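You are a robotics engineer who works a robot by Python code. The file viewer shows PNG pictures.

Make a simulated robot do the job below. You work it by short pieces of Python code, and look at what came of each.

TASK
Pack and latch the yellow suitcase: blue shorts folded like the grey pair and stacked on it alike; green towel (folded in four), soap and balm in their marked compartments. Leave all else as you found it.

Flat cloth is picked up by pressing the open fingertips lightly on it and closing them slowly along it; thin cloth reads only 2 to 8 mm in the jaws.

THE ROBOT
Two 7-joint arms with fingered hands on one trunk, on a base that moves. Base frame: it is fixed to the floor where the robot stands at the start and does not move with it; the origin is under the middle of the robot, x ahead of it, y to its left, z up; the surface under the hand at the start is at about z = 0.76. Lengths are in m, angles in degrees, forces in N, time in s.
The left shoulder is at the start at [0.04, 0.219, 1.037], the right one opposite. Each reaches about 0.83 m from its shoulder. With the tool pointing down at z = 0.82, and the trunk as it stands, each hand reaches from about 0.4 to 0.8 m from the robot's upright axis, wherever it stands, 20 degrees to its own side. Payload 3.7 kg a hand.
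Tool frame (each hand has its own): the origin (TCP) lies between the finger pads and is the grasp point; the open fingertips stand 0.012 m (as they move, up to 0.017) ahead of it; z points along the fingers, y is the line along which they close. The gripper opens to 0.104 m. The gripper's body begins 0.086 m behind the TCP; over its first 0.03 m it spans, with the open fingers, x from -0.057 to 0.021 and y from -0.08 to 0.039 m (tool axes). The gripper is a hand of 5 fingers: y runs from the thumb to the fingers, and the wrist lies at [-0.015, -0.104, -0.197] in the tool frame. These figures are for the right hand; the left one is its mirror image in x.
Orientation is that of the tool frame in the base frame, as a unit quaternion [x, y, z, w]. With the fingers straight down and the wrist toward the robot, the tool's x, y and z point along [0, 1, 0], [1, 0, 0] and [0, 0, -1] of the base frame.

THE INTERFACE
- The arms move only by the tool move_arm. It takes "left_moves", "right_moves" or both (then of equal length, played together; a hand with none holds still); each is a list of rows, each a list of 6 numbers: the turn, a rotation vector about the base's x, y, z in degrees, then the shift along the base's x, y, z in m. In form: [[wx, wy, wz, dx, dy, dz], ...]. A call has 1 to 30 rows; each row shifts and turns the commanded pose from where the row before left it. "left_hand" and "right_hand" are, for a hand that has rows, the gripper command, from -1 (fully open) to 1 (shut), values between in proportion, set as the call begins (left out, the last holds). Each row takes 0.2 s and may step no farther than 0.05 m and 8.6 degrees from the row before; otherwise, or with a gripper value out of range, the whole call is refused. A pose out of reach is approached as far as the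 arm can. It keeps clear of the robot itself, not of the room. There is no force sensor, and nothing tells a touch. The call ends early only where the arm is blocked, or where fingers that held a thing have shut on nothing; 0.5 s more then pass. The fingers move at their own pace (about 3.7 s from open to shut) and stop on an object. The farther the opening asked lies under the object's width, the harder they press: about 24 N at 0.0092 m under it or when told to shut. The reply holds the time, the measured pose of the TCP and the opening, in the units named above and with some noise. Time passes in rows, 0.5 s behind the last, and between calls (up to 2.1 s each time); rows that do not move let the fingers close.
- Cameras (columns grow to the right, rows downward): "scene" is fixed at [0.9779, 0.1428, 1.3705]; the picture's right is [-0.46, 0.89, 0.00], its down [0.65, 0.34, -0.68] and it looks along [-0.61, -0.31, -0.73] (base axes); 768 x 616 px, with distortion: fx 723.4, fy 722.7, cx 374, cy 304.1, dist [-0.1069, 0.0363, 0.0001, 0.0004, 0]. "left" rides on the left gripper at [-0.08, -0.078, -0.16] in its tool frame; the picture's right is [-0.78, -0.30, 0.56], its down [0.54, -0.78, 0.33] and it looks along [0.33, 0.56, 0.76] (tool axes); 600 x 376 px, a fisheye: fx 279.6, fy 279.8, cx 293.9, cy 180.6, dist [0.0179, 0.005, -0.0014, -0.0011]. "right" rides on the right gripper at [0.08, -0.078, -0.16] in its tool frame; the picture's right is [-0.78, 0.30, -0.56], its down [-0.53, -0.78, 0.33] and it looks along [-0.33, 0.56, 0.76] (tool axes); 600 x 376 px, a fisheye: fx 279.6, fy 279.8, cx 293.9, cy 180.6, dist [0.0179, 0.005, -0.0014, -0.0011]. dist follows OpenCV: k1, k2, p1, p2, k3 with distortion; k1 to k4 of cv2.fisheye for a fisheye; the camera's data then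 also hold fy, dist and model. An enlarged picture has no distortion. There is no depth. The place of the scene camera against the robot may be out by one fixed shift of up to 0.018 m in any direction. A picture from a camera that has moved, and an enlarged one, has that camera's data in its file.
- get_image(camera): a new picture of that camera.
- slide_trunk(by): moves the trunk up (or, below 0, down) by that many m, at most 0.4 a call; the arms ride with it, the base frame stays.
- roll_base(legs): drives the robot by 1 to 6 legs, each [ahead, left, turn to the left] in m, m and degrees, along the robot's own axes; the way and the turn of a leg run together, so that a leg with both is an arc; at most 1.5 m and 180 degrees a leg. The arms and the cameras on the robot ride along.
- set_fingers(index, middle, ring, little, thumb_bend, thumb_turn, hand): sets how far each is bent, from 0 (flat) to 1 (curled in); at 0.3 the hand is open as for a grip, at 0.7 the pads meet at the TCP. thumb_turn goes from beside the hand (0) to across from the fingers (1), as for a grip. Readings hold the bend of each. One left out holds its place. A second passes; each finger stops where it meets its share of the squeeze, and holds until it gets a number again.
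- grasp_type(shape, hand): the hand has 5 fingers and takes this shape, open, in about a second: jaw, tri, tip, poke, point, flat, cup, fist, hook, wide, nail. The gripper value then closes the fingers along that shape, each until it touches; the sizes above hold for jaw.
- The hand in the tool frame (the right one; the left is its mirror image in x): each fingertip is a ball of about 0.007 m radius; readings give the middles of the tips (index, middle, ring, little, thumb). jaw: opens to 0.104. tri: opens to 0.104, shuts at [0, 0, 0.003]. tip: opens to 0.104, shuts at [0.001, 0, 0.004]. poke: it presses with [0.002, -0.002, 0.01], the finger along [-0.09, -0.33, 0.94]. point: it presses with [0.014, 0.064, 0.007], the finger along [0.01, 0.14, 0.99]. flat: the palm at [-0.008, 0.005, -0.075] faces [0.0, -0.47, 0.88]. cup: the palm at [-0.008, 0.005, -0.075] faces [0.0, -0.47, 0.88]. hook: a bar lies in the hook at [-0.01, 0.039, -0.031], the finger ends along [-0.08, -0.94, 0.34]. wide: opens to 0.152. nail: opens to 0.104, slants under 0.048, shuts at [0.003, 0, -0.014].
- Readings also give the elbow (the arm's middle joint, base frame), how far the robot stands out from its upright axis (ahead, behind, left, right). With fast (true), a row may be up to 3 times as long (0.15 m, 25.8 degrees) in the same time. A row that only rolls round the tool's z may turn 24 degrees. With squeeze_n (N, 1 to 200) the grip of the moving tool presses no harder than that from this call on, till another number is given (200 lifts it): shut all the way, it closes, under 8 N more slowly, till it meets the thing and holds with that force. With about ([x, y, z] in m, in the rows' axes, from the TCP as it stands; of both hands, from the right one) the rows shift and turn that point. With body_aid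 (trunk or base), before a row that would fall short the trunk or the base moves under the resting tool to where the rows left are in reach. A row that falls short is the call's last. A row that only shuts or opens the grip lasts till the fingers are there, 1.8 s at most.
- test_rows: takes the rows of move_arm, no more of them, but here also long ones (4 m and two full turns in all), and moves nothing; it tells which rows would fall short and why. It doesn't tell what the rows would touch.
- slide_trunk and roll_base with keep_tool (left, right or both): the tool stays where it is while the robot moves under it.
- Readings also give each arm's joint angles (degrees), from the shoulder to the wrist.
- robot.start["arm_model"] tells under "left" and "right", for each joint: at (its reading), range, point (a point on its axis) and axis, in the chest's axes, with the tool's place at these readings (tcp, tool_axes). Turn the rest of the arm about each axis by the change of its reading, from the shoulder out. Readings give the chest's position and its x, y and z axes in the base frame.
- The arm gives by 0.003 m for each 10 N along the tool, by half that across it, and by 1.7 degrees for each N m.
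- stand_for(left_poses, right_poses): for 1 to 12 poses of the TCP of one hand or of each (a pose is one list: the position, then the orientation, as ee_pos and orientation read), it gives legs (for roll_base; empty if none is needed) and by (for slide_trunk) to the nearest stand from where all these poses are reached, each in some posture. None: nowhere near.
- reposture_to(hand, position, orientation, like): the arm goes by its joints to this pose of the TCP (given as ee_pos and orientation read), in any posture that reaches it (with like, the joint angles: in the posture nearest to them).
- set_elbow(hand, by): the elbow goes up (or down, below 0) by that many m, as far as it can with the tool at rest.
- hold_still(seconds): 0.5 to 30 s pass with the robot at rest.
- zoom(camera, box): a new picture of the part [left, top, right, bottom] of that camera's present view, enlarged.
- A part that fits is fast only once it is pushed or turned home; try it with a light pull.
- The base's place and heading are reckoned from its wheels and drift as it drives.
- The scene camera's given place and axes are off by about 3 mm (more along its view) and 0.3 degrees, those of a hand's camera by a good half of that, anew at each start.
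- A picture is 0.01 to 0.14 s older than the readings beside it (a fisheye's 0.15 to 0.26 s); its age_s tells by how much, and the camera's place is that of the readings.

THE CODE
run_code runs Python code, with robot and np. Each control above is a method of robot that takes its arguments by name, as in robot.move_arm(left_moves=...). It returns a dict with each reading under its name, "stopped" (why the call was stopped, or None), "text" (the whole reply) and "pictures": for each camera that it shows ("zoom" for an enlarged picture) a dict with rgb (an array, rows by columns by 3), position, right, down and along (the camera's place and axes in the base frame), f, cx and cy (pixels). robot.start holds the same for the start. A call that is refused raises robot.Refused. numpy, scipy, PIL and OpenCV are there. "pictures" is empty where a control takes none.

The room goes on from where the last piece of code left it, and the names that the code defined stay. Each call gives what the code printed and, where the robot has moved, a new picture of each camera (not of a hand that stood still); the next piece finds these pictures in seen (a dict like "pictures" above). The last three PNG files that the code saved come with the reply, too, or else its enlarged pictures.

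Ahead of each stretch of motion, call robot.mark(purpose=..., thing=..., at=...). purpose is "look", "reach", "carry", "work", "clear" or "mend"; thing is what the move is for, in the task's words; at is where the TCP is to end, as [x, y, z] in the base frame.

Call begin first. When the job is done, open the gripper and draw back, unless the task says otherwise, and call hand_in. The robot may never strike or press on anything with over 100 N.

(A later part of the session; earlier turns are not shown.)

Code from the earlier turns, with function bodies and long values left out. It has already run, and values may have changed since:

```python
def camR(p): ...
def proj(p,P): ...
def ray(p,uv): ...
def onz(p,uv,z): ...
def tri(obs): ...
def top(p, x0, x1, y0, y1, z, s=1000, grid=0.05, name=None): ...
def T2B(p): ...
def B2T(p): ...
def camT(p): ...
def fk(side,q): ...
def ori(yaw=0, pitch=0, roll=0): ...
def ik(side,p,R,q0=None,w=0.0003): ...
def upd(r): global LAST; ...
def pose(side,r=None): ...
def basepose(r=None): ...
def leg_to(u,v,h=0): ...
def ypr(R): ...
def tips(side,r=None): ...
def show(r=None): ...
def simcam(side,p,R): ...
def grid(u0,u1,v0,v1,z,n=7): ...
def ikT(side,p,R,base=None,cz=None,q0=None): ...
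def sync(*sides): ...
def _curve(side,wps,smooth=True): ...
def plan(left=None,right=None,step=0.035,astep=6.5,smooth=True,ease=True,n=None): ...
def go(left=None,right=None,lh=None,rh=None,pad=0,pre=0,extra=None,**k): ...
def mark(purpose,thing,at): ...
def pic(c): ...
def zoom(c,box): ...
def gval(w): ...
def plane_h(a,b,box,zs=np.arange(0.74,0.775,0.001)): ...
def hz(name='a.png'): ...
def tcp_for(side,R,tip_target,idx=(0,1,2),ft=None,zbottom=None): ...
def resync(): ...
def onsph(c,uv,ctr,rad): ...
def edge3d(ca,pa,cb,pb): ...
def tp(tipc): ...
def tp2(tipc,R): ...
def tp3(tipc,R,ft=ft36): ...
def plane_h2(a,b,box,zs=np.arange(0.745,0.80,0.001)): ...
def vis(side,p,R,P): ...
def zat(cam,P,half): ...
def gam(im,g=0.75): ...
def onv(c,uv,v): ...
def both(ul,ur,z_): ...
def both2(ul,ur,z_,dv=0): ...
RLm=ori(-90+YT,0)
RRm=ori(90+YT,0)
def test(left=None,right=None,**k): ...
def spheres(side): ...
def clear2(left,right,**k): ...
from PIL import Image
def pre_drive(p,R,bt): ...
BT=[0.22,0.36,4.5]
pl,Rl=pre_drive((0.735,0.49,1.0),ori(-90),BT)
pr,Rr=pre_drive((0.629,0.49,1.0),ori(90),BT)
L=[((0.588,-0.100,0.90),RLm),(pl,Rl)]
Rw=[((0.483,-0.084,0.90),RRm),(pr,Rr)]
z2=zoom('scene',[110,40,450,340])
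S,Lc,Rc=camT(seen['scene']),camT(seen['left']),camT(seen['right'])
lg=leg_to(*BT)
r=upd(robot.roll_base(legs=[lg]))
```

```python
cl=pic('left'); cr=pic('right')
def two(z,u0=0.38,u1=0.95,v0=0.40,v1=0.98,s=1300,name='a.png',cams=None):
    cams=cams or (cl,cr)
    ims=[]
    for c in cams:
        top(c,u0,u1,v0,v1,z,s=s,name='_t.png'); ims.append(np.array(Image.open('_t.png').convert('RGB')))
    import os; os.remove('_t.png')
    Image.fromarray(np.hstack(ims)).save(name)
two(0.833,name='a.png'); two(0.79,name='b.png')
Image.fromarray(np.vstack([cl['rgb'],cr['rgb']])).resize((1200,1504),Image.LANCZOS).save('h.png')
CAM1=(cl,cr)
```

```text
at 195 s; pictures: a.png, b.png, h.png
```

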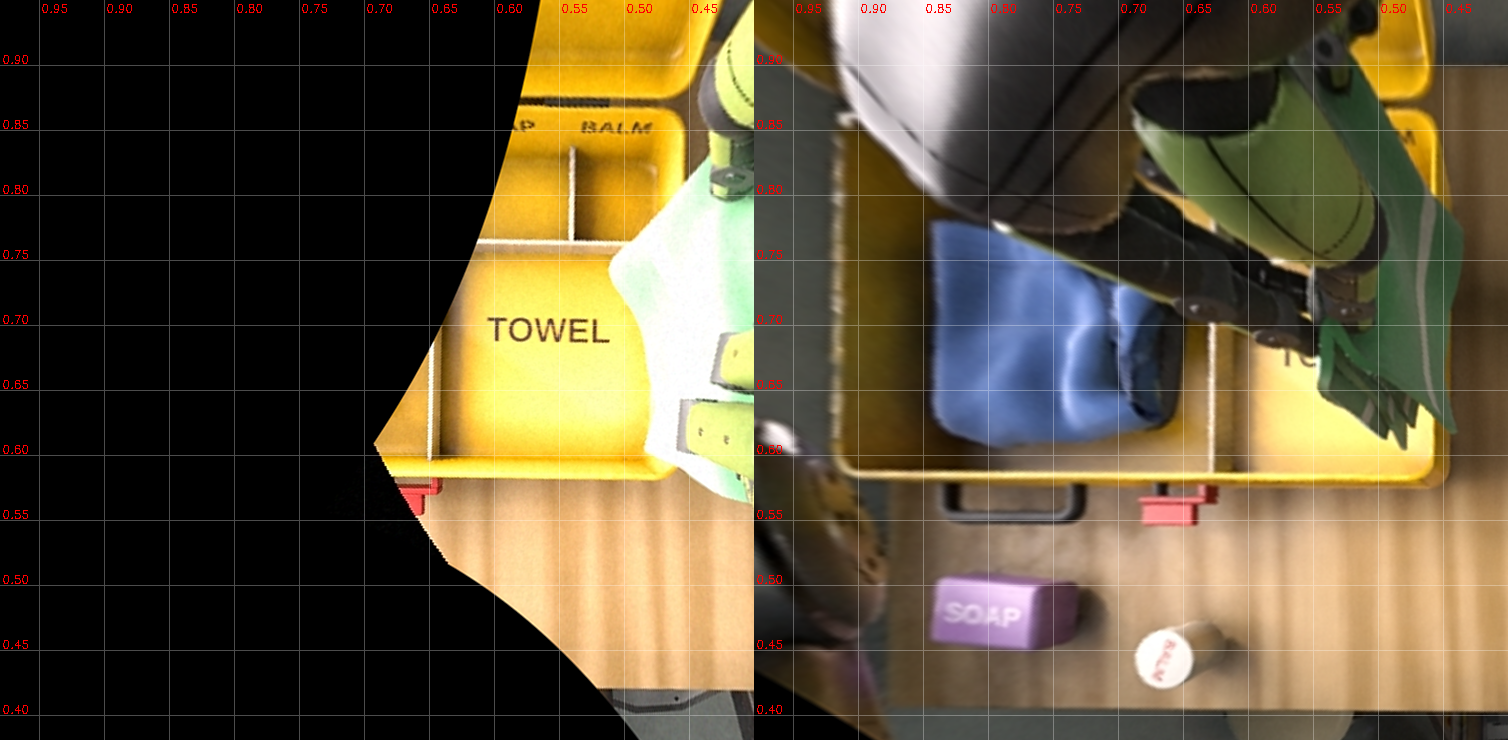

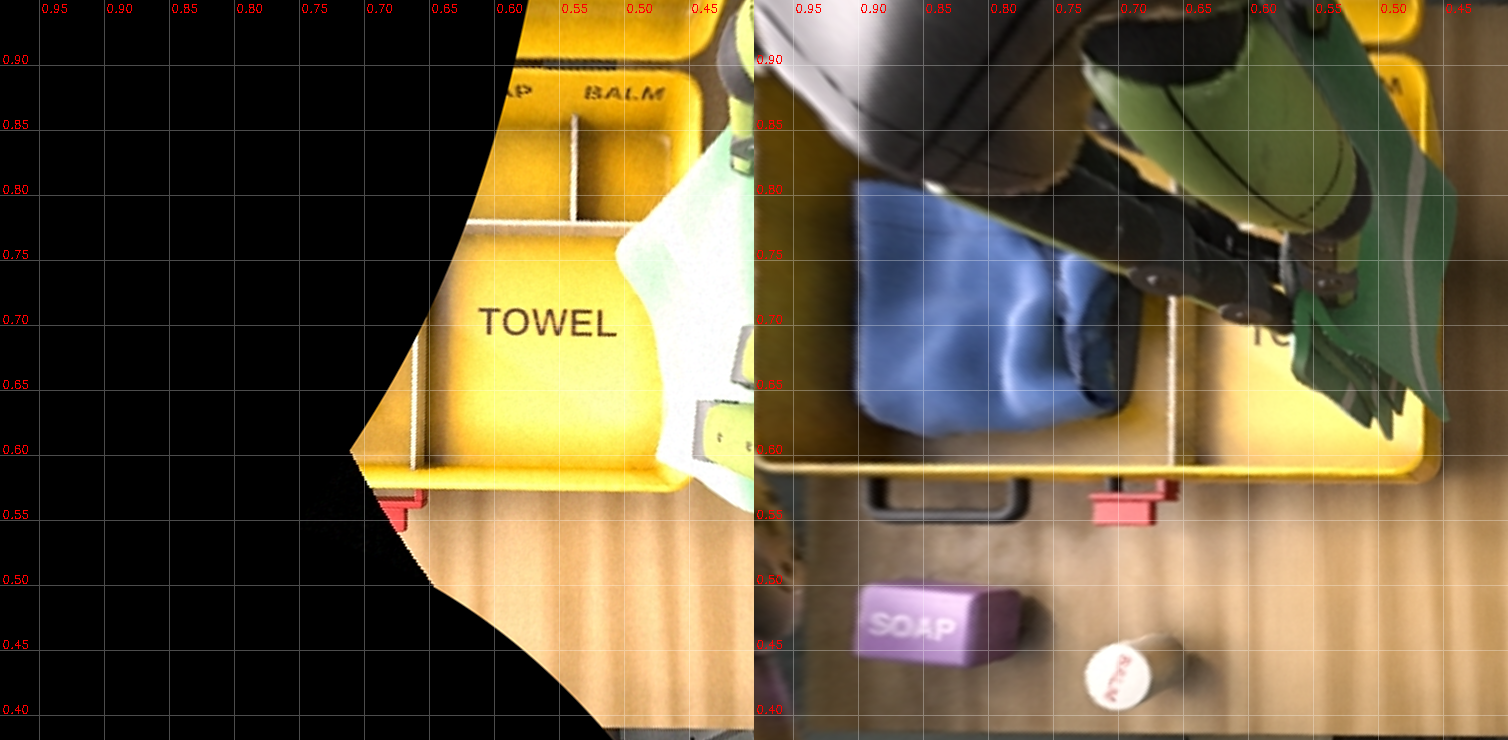

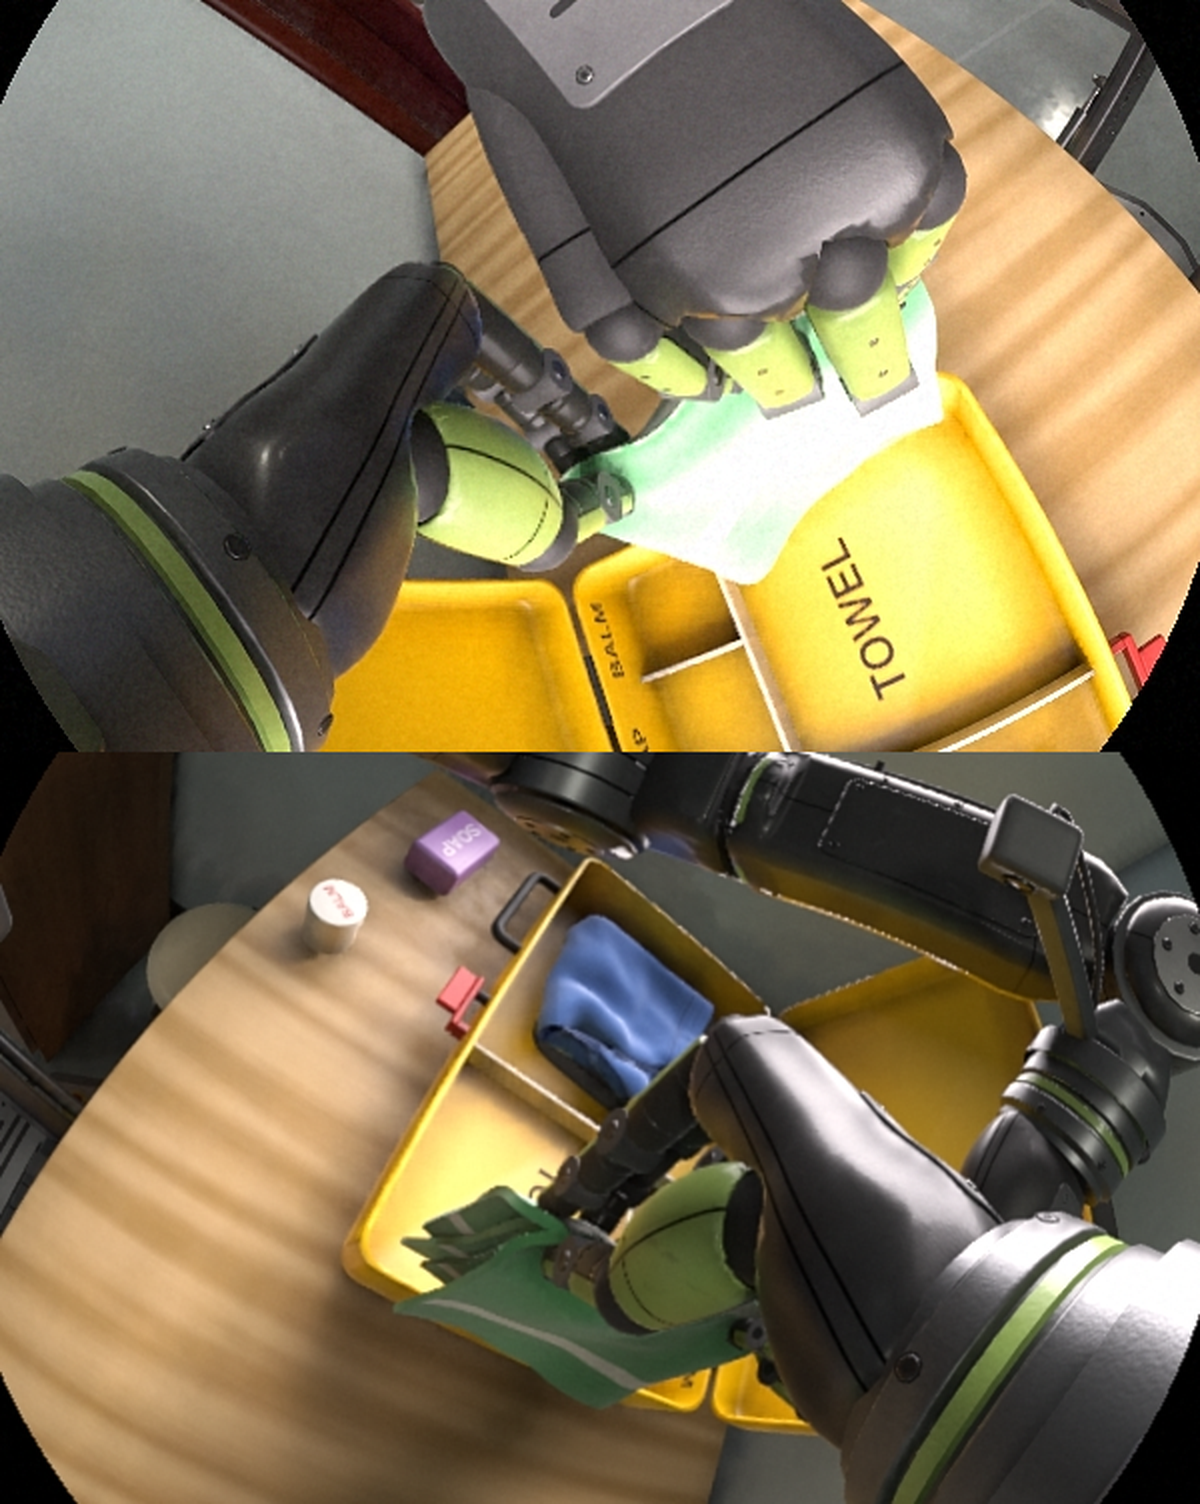

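```python
WP=[(0.415,0.975,0),(0.40,0.935,0),(0.47,0.915,5),(0.54,0.865,14),(0.588,0.818,21),(0.62,0.801,25)]
UL,UR=0.739,0.634
L=[((UL,v,z),ori(-90,t)) for v,z,t in WP]; Rw=[((UR,v,z),ori(90,-t)) for v,z,t in WP]
t=test(left=L,right=Rw); clear2(L,Rw)
for side,W in (('left',L),('right',Rw)):
    for p,R in W[-3:]:
        o=ikT(side,np.array(p),R); print(side,o[0],o[1],'elbow',np.round(o[3][3],3),'wrist',np.round(o[3][5],3))
```

```text
test: right hand would fall short: row 6 (row 6: joint 2 at its end (1 is at the shoulder); short by 0.028 m and 3.0 degrees; no clear posture reaches the last pose from here; it does with the base 0.071 m ahead and 0.071 to the left; it does with the tool turned by [14.0, -5.0, 0.0] degrees about the base axes; with body_aid the robot looks for a place from which the rows are in reach)
12 rows, clearance [0.009 0.01  0.011 0.011 0.011 0.011 0.011 0.011 0.011 0.011 0.011 0.011 0.011]
left [ 64.  32. -38.  69. 102. -93. -63.] 0.0 elbow [0.485 0.746 0.928] wrist [0.754 0.689 1.031]
left [ 58.  34. -34.  60. 106. -95. -76.] 0.0 elbow [0.466 0.756 0.906] wrist [0.754 0.756 0.965]
left [ 57.  35. -32.  51. 108. -99. -85.] 0.0 elbow [0.465 0.757 0.906] wrist [0.754 0.798 0.936]
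right [ 80.  -8. -67.  72.  76. -87. -11.] 0.0 elbow [0.575 0.218 0.989] wrist [0.649 0.486 1.082]
right [ 87. -21. -83.  50.  87. -79. -16.] 0.0 elbow [0.551 0.285 1.021] wrist [0.649 0.561 1.04 ]
right [ 88. -21. -90.  52.  90. -71. -13.] 0.0199 elbow [0.552 0.285 1.026] wrist [0.636 0.566 1.022]
at 195 s; pictures: scene
```

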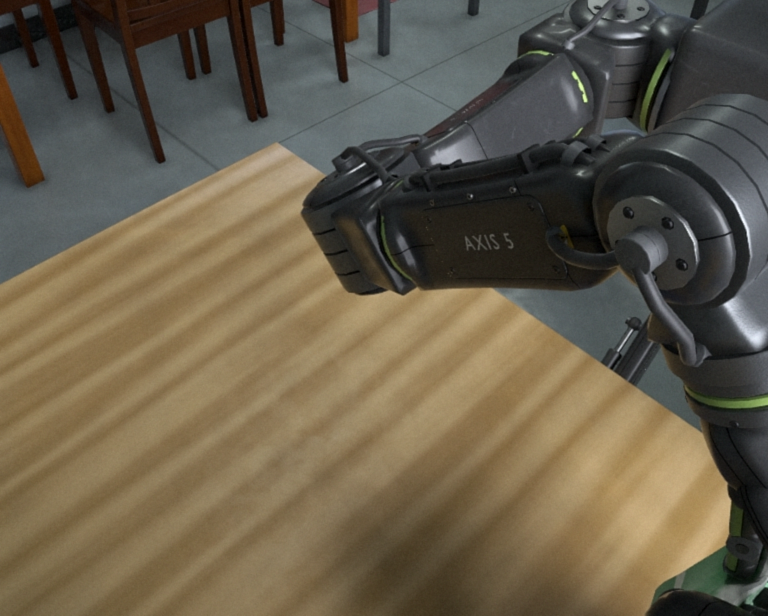

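```python
for tm in (14,11,8):
    WP=[(0.415,0.975,0),(0.40,0.935,0),(0.47,0.915,0.3*tm),(0.54,0.865,0.7*tm),(0.588,0.818,tm),(0.62,0.801,tm)]
    L=[((UL,v,z),ori(-90,t)) for v,z,t in WP]; Rw=[((UR,v,z),ori(90,-t)) for v,z,t in WP]
    t=test(left=L+[((UL,0.65,0.83),ori(-90,0.5*tm))],right=Rw+[((UR,0.65,0.83),ori(90,-0.5*tm))])
    o=ikT('right',np.array(Rw[-1][0]),Rw[-1][1]); print(tm,o[0],o[1])
```

```text
test: every row is in reach
14 [ 87. -21. -90.  50.  94. -66. -17.] 0.0019
test: every row is in reach
11 [ 76. -21. -71.  52.  73. -75. -18.] 0.0
test: every row is in reach
8 [ 74. -19. -70.  56.  72. -73. -17.] 0.0
at 195 s; pictures: scene
```

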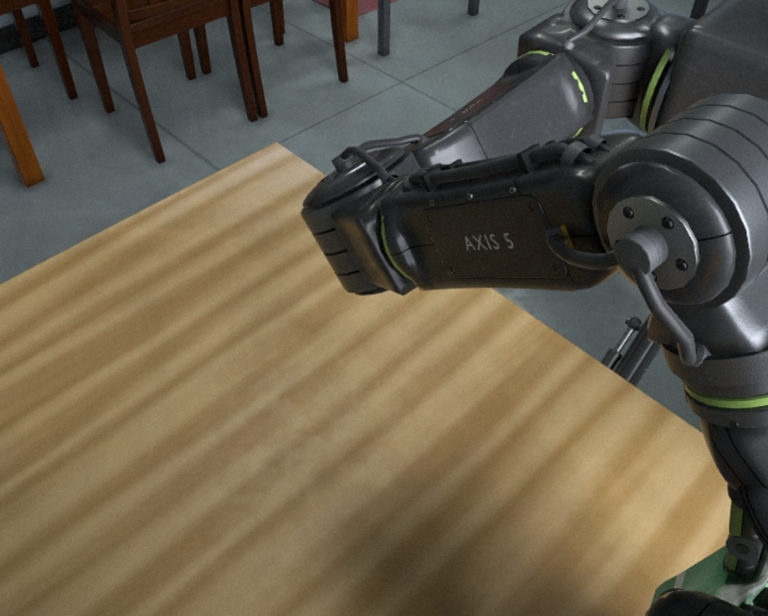

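```python
tm=11
WP=[(0.42,0.98,0),(0.402,0.938,0),(0.47,0.915,0.3*tm),(0.54,0.865,0.7*tm)]
L=[((UL,v,z),ori(-90,t)) for v,z,t in WP]; Rw=[((UR,v,z),ori(90,-t)) for v,z,t in WP]
mark('carry','green towel',(UL,0.62,0.801))
r=go(left=L,right=Rw,step=0.018)
print(r['stopped']); show()
cl=pic('left'); cr=pic('right')
Image.fromarray(np.vstack([cl['rgb'],cr['rgb']])).resize((1200,1504),Image.LANCZOS).save('h.png')
```

```text
None
t 199.1 base [0.2189 0.3492 3.9   ] chest z 1.0342
left [0.7398 0.5398 0.8645] [-90.1   7.4  -0. ] w 0.0 bend [0.67, 0.7, 0.72, 0.72, 0.66, 1.0] q [66.7, 32.0, -42.0, 71.4, 98.7, -94.2, -59.6] elb [0.4905 0.7437 0.9391]
right [0.6342 0.5395 0.8644] [90.3 -7.6  0.2] w 0.0 bend [0.7, 0.71, 0.71, 0.72, 0.66, 1.0] q [81.7, -2.2, -71.3, 78.0, 82.2, -77.6, -9.1] elb [0.5844 0.1855 0.9961]
at 199 s; pictures: scene, right, left, h.png
```

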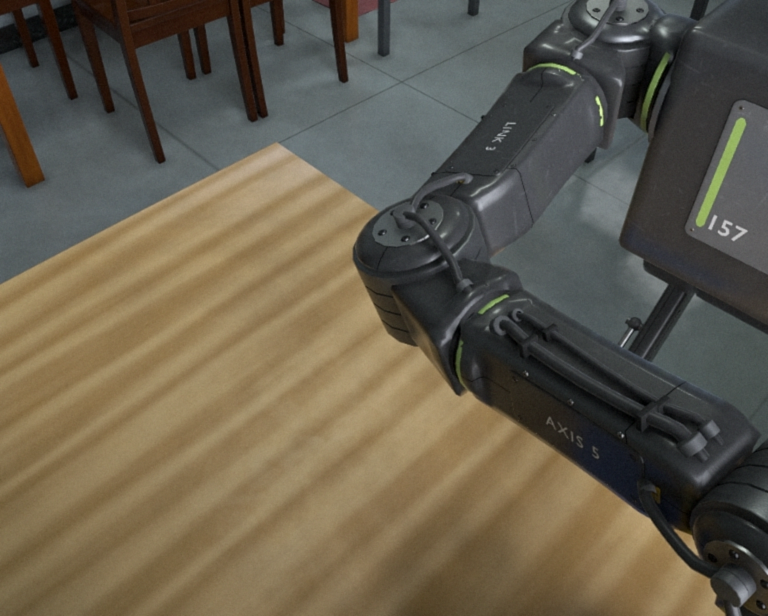

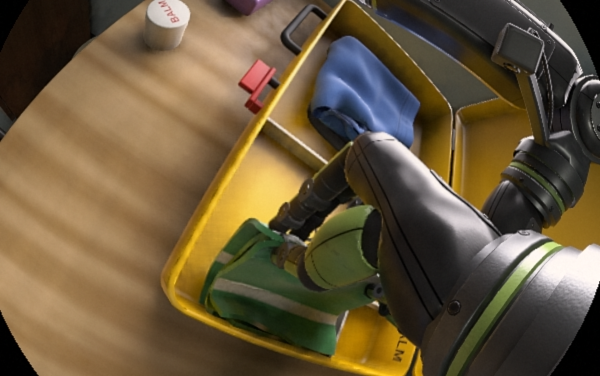

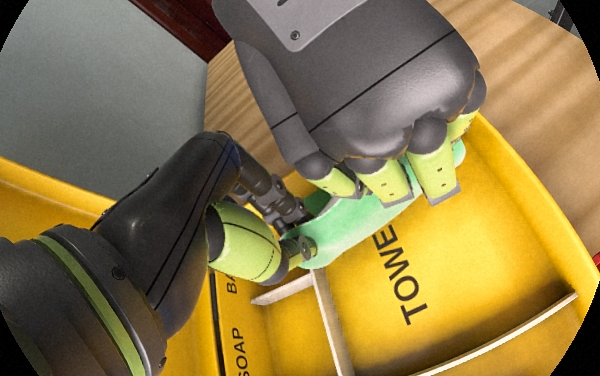

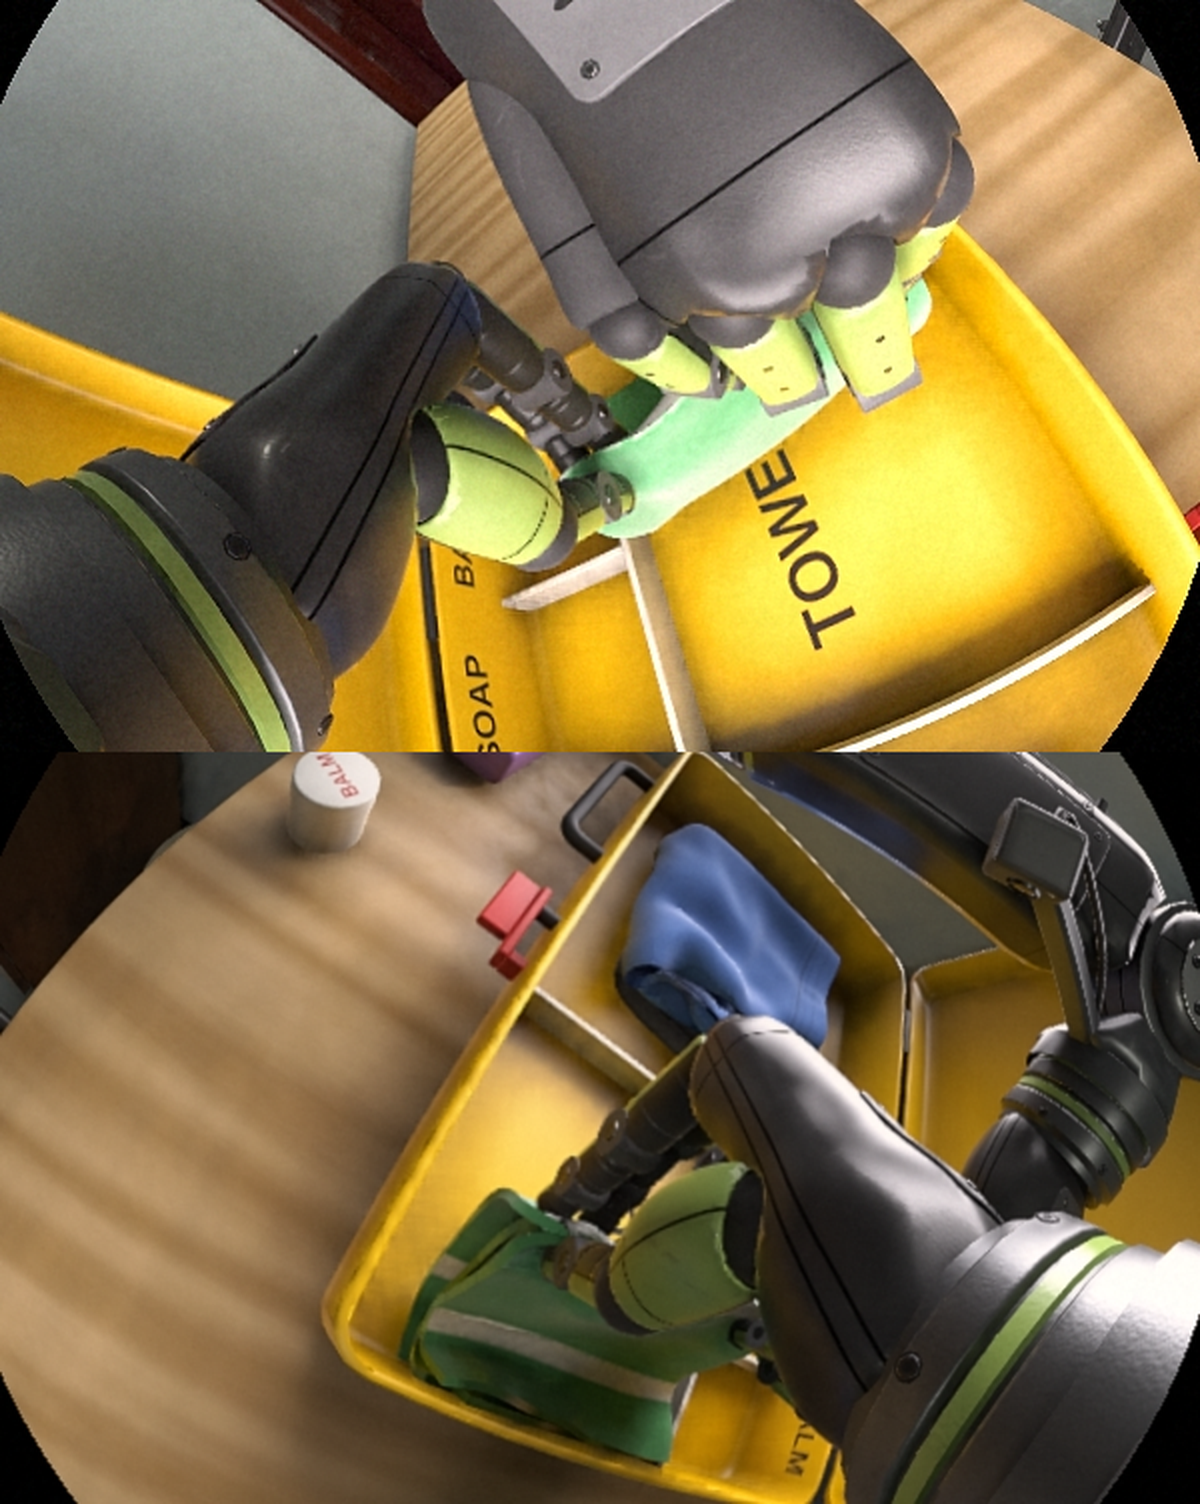

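```python
CAM2=(cl,cr)
WP=[(0.585,0.822,tm),(0.622,0.801,tm)]
L=[((UL,v,z),ori(-90,t)) for v,z,t in WP]; Rw=[((UR,v,z),ori(90,-t)) for v,z,t in WP]
r=go(left=L,right=Rw,step=0.014)
print(r['stopped']); show()
cl=pic('left'); cr=pic('right')
Image.fromarray(np.vstack([cl['rgb'],cr['rgb']])).resize((1200,1504),Image.LANCZOS).save('h.png')
two(0.772,0.55,0.9,0.42,0.72,s=2200,name='a.png')
```

```text
None
t 201.6 base [0.2189 0.3492 3.9   ] chest z 1.0338
left [0.7399 0.6214 0.8005] [-90.2  10.8   0.1] w 0.0 bend [0.67, 0.7, 0.72, 0.72, 0.67, 1.0] q [60.6, 36.9, -39.1, 60.6, 101.0, -95.8, -77.1] elb [0.4651 0.7655 0.9199]
right [0.6351 0.621  0.8012] [ 90.1 -10.9   0. ] w 0.0 bend [0.7, 0.71, 0.71, 0.72, 0.66, 1.0] q [86.3, -19.1, -88.2, 52.9, 92.1, -65.0, -15.8] elb [0.5567 0.2744 1.016 ]
at 202 s; pictures: scene, right, left, h.png, a.png
```

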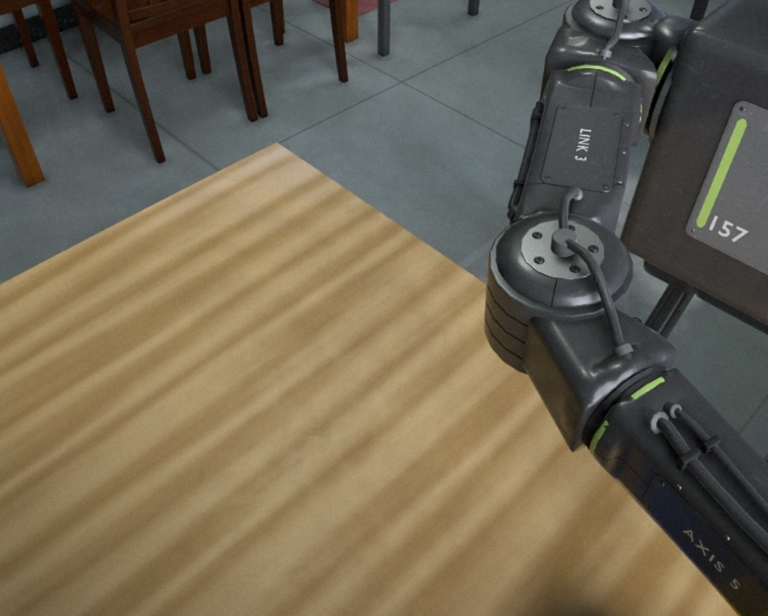

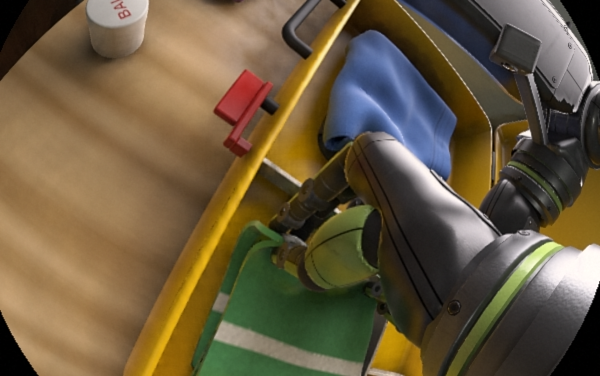

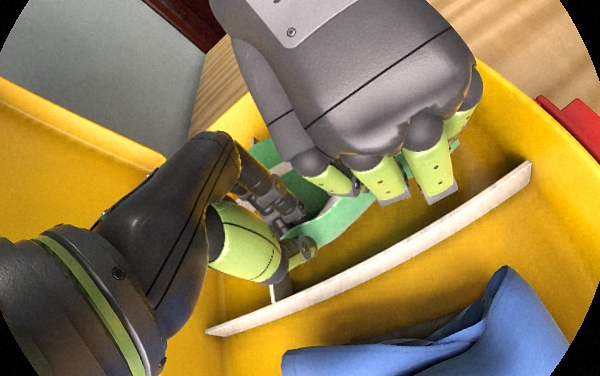

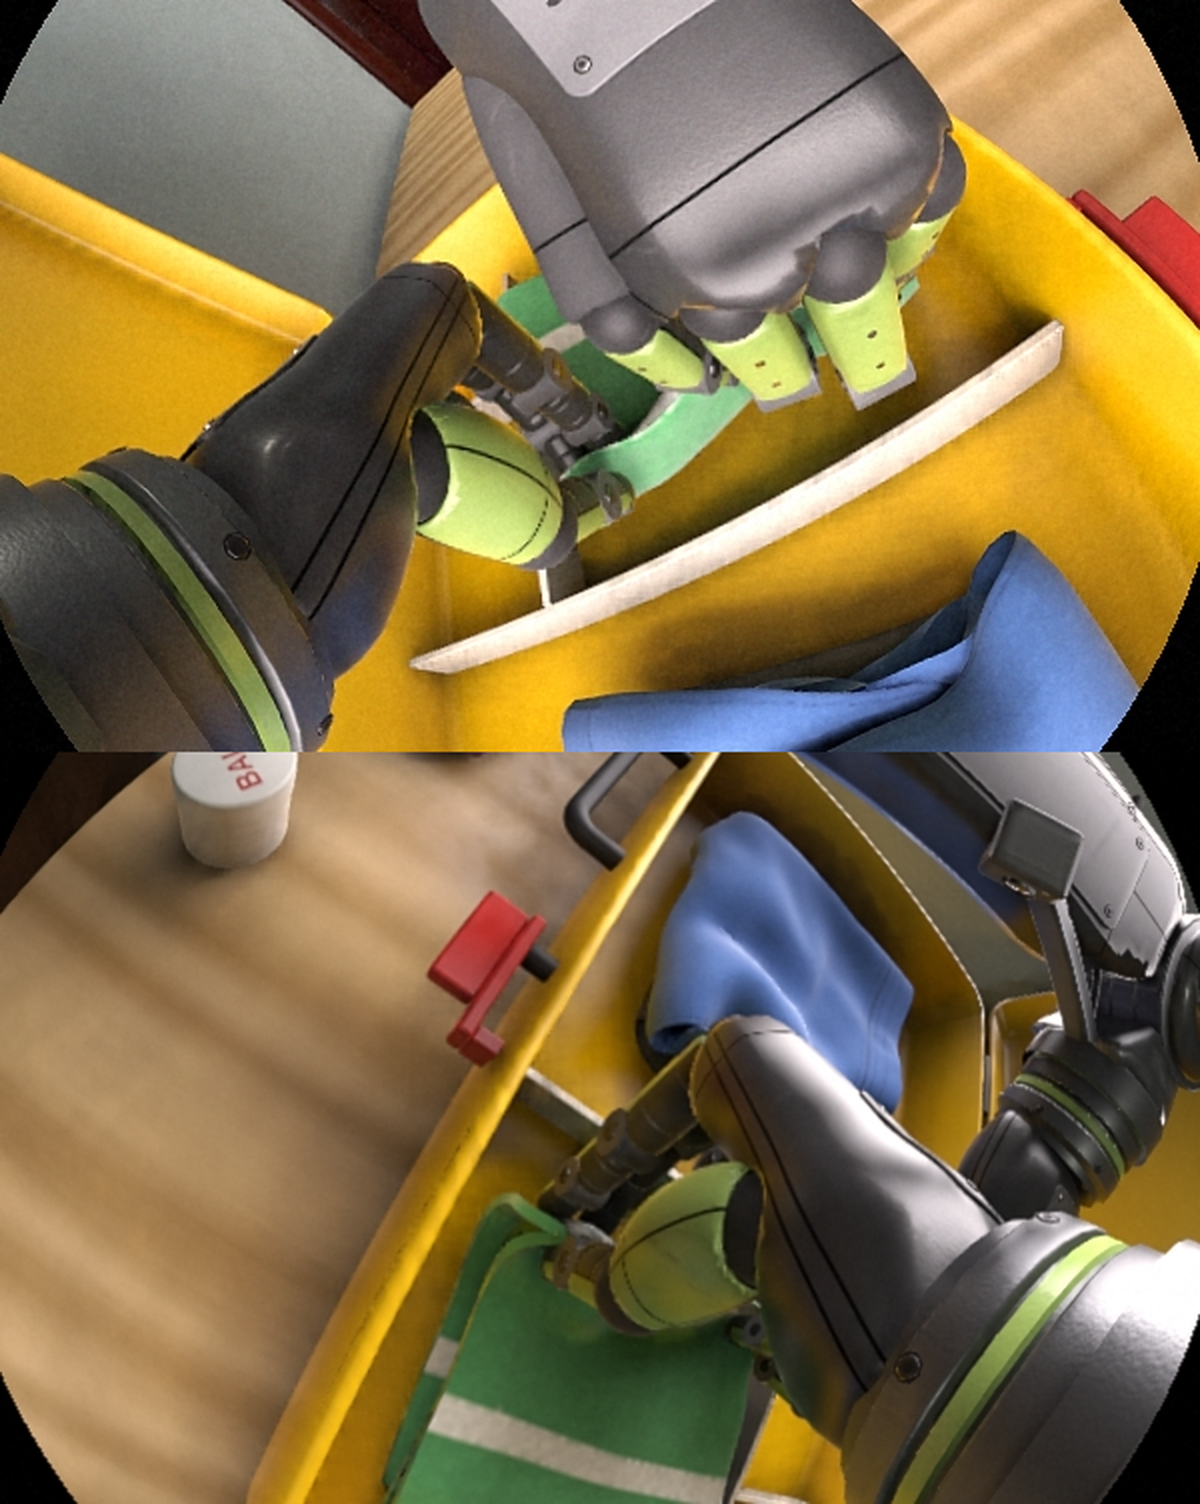

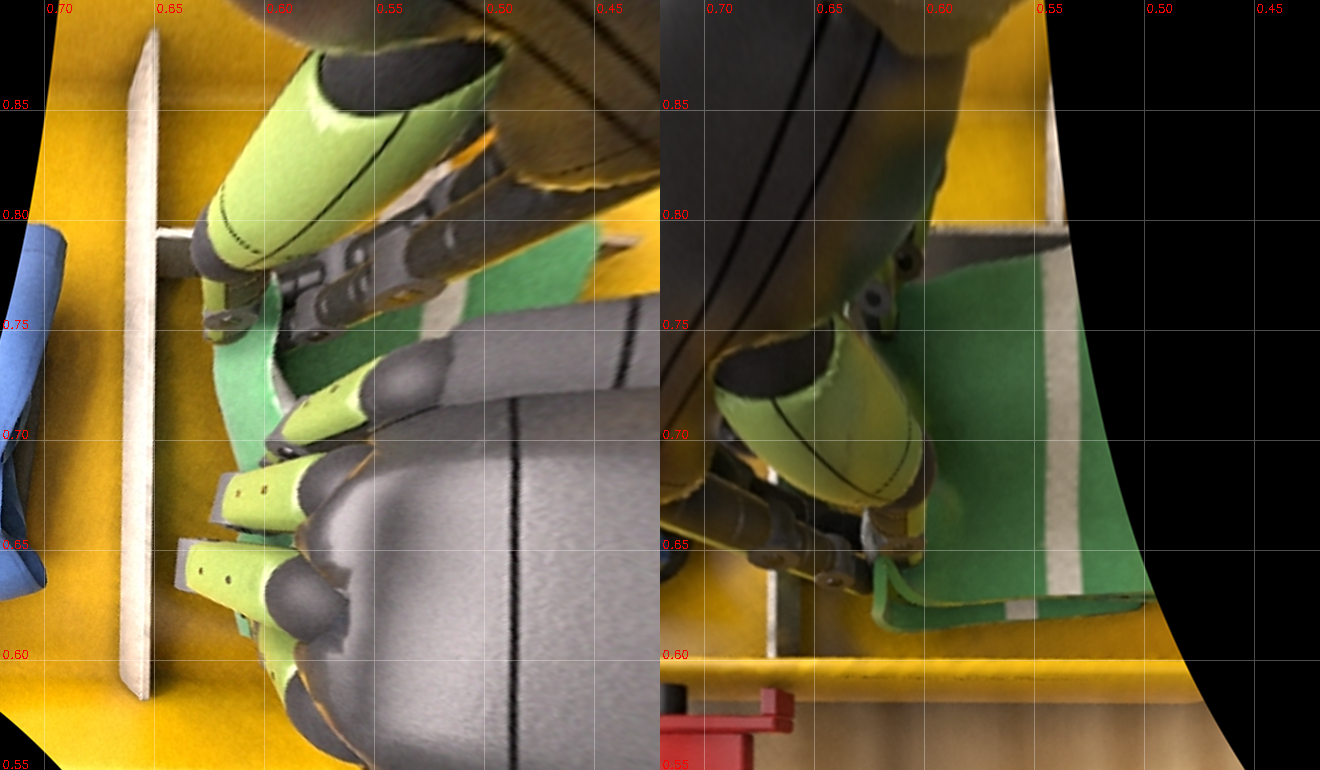

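```python
L=[((0.7325,0.622,0.805),ori(-95,9))]; Rw=[((0.628,0.633,0.806),ori(85,-6))]
t=test(left=L,right=Rw); clear2(L,Rw)
r=go(left=L,right=Rw,n=3)
print(r['stopped']); show()
cl=pic('left'); cr=pic('right')
two(0.775,0.55,0.9,0.42,0.72,s=2200,name='a.png')
```

```text
test: every row is in reach
2 rows, clearance [0.011 0.011 0.011]
None
t 202.5 base [0.2189 0.3492 3.9   ] chest z 1.0338
left [0.7337 0.6224 0.8045] [-94.9   9.1   0.1] w 0.0 bend [0.67, 0.7, 0.72, 0.72, 0.67, 1.0] q [62.3, 36.3, -40.3, 60.0, 100.5, -99.4, -79.7] elb [0.4703 0.763  0.926 ]
right [0.6284 0.6326 0.8054] [85.3 -6.4 -0.1] w 0.0 bend [0.7, 0.71, 0.71, 0.72, 0.66, 1.0] q [86.1, -16.7, -88.5, 59.2, 88.5, -59.7, -6.3] elb [0.563  0.2627 1.0149]
at 203 s; pictures: scene, right, left, a.png
```

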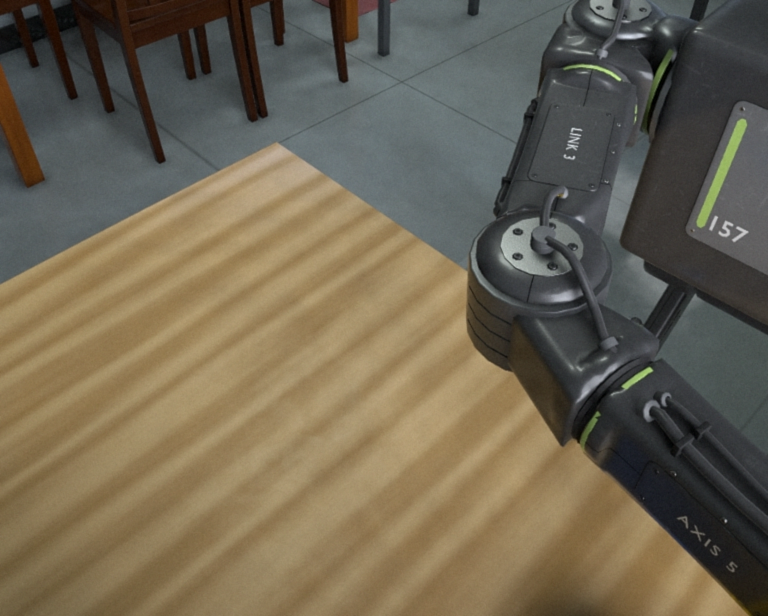

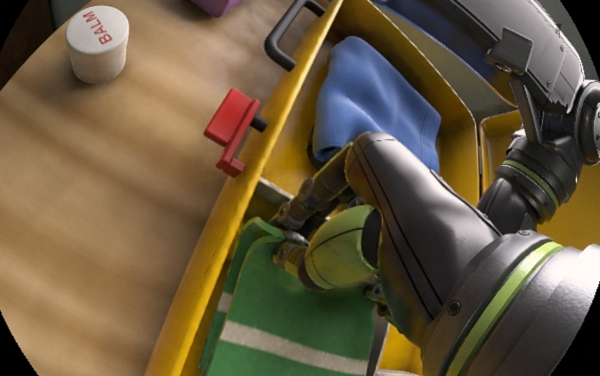

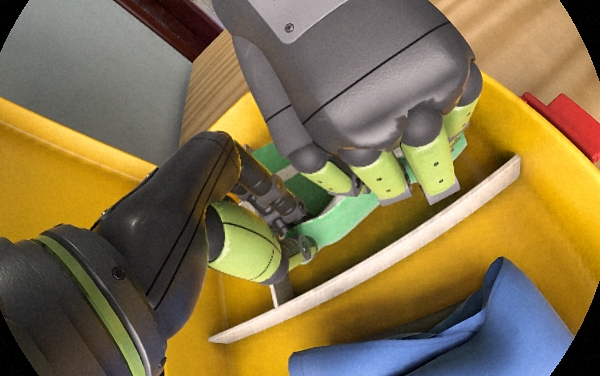

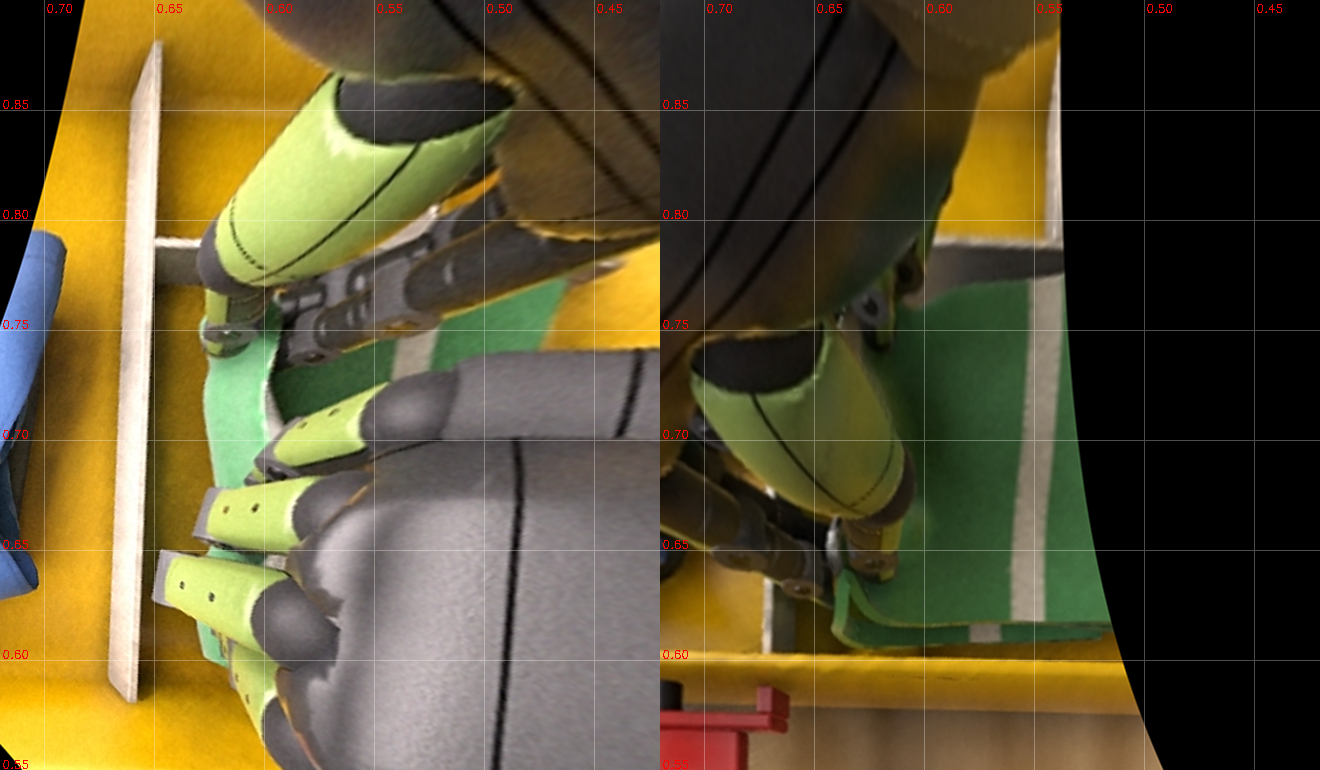

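```python
mark('clear','green towel',(0.73,0.64,0.885))
L=[((0.732,0.630,0.815),ori(-95,7)),((0.73,0.64,0.84),ori(-95,3)),((0.73,0.63,0.885),ori(-93,0))]
Rw=[((0.627,0.638,0.816),ori(85,-4)),((0.624,0.642,0.84),ori(85,0)),((0.618,0.61,0.885),ori(87,0))]
t=test(left=L,right=Rw); clear2(L,Rw)
r=go(left=L,right=Rw,lh=gval(0.034),rh=gval(0.034),pre=4,step=0.012)
print(r['stopped']); show()
cl=pic('left'); cr=pic('right')
Image.fromarray(np.vstack([cl['rgb'],cr['rgb']])).resize((1200,1504),Image.LANCZOS).save('h.png')
two(0.778,0.55,0.9,0.42,0.72,s=2200,name='a.png')
```

```text
test: every row is in reach
4 rows, clearance [0.011 0.012 0.014 0.019 0.022]
None
t 206.9 base [0.2189 0.3492 3.9   ] chest z 1.0339
left [0.7315 0.6292 0.8851] [-92.9  -0.    0. ] w 0.0321 bend [0.57, 0.57, 0.57, 0.57, 0.58, 1.0] q [72.4, 37.6, -43.2, 66.0, 98.0, -104.6, -67.8] elb [0.4819 0.7691 0.9701]
right [0.6179 0.6095 0.885 ] [87.2 -0.1 -0. ] w 0.0355 bend [0.57, 0.57, 0.57, 0.57, 0.55, 1.0] q [94.6, -7.3, -86.2, 73.4, 94.9, -57.3, -2.6] elb [0.58   0.2136 1.061 ]
at 207 s; pictures: scene, right, left, h.png, a.png
```

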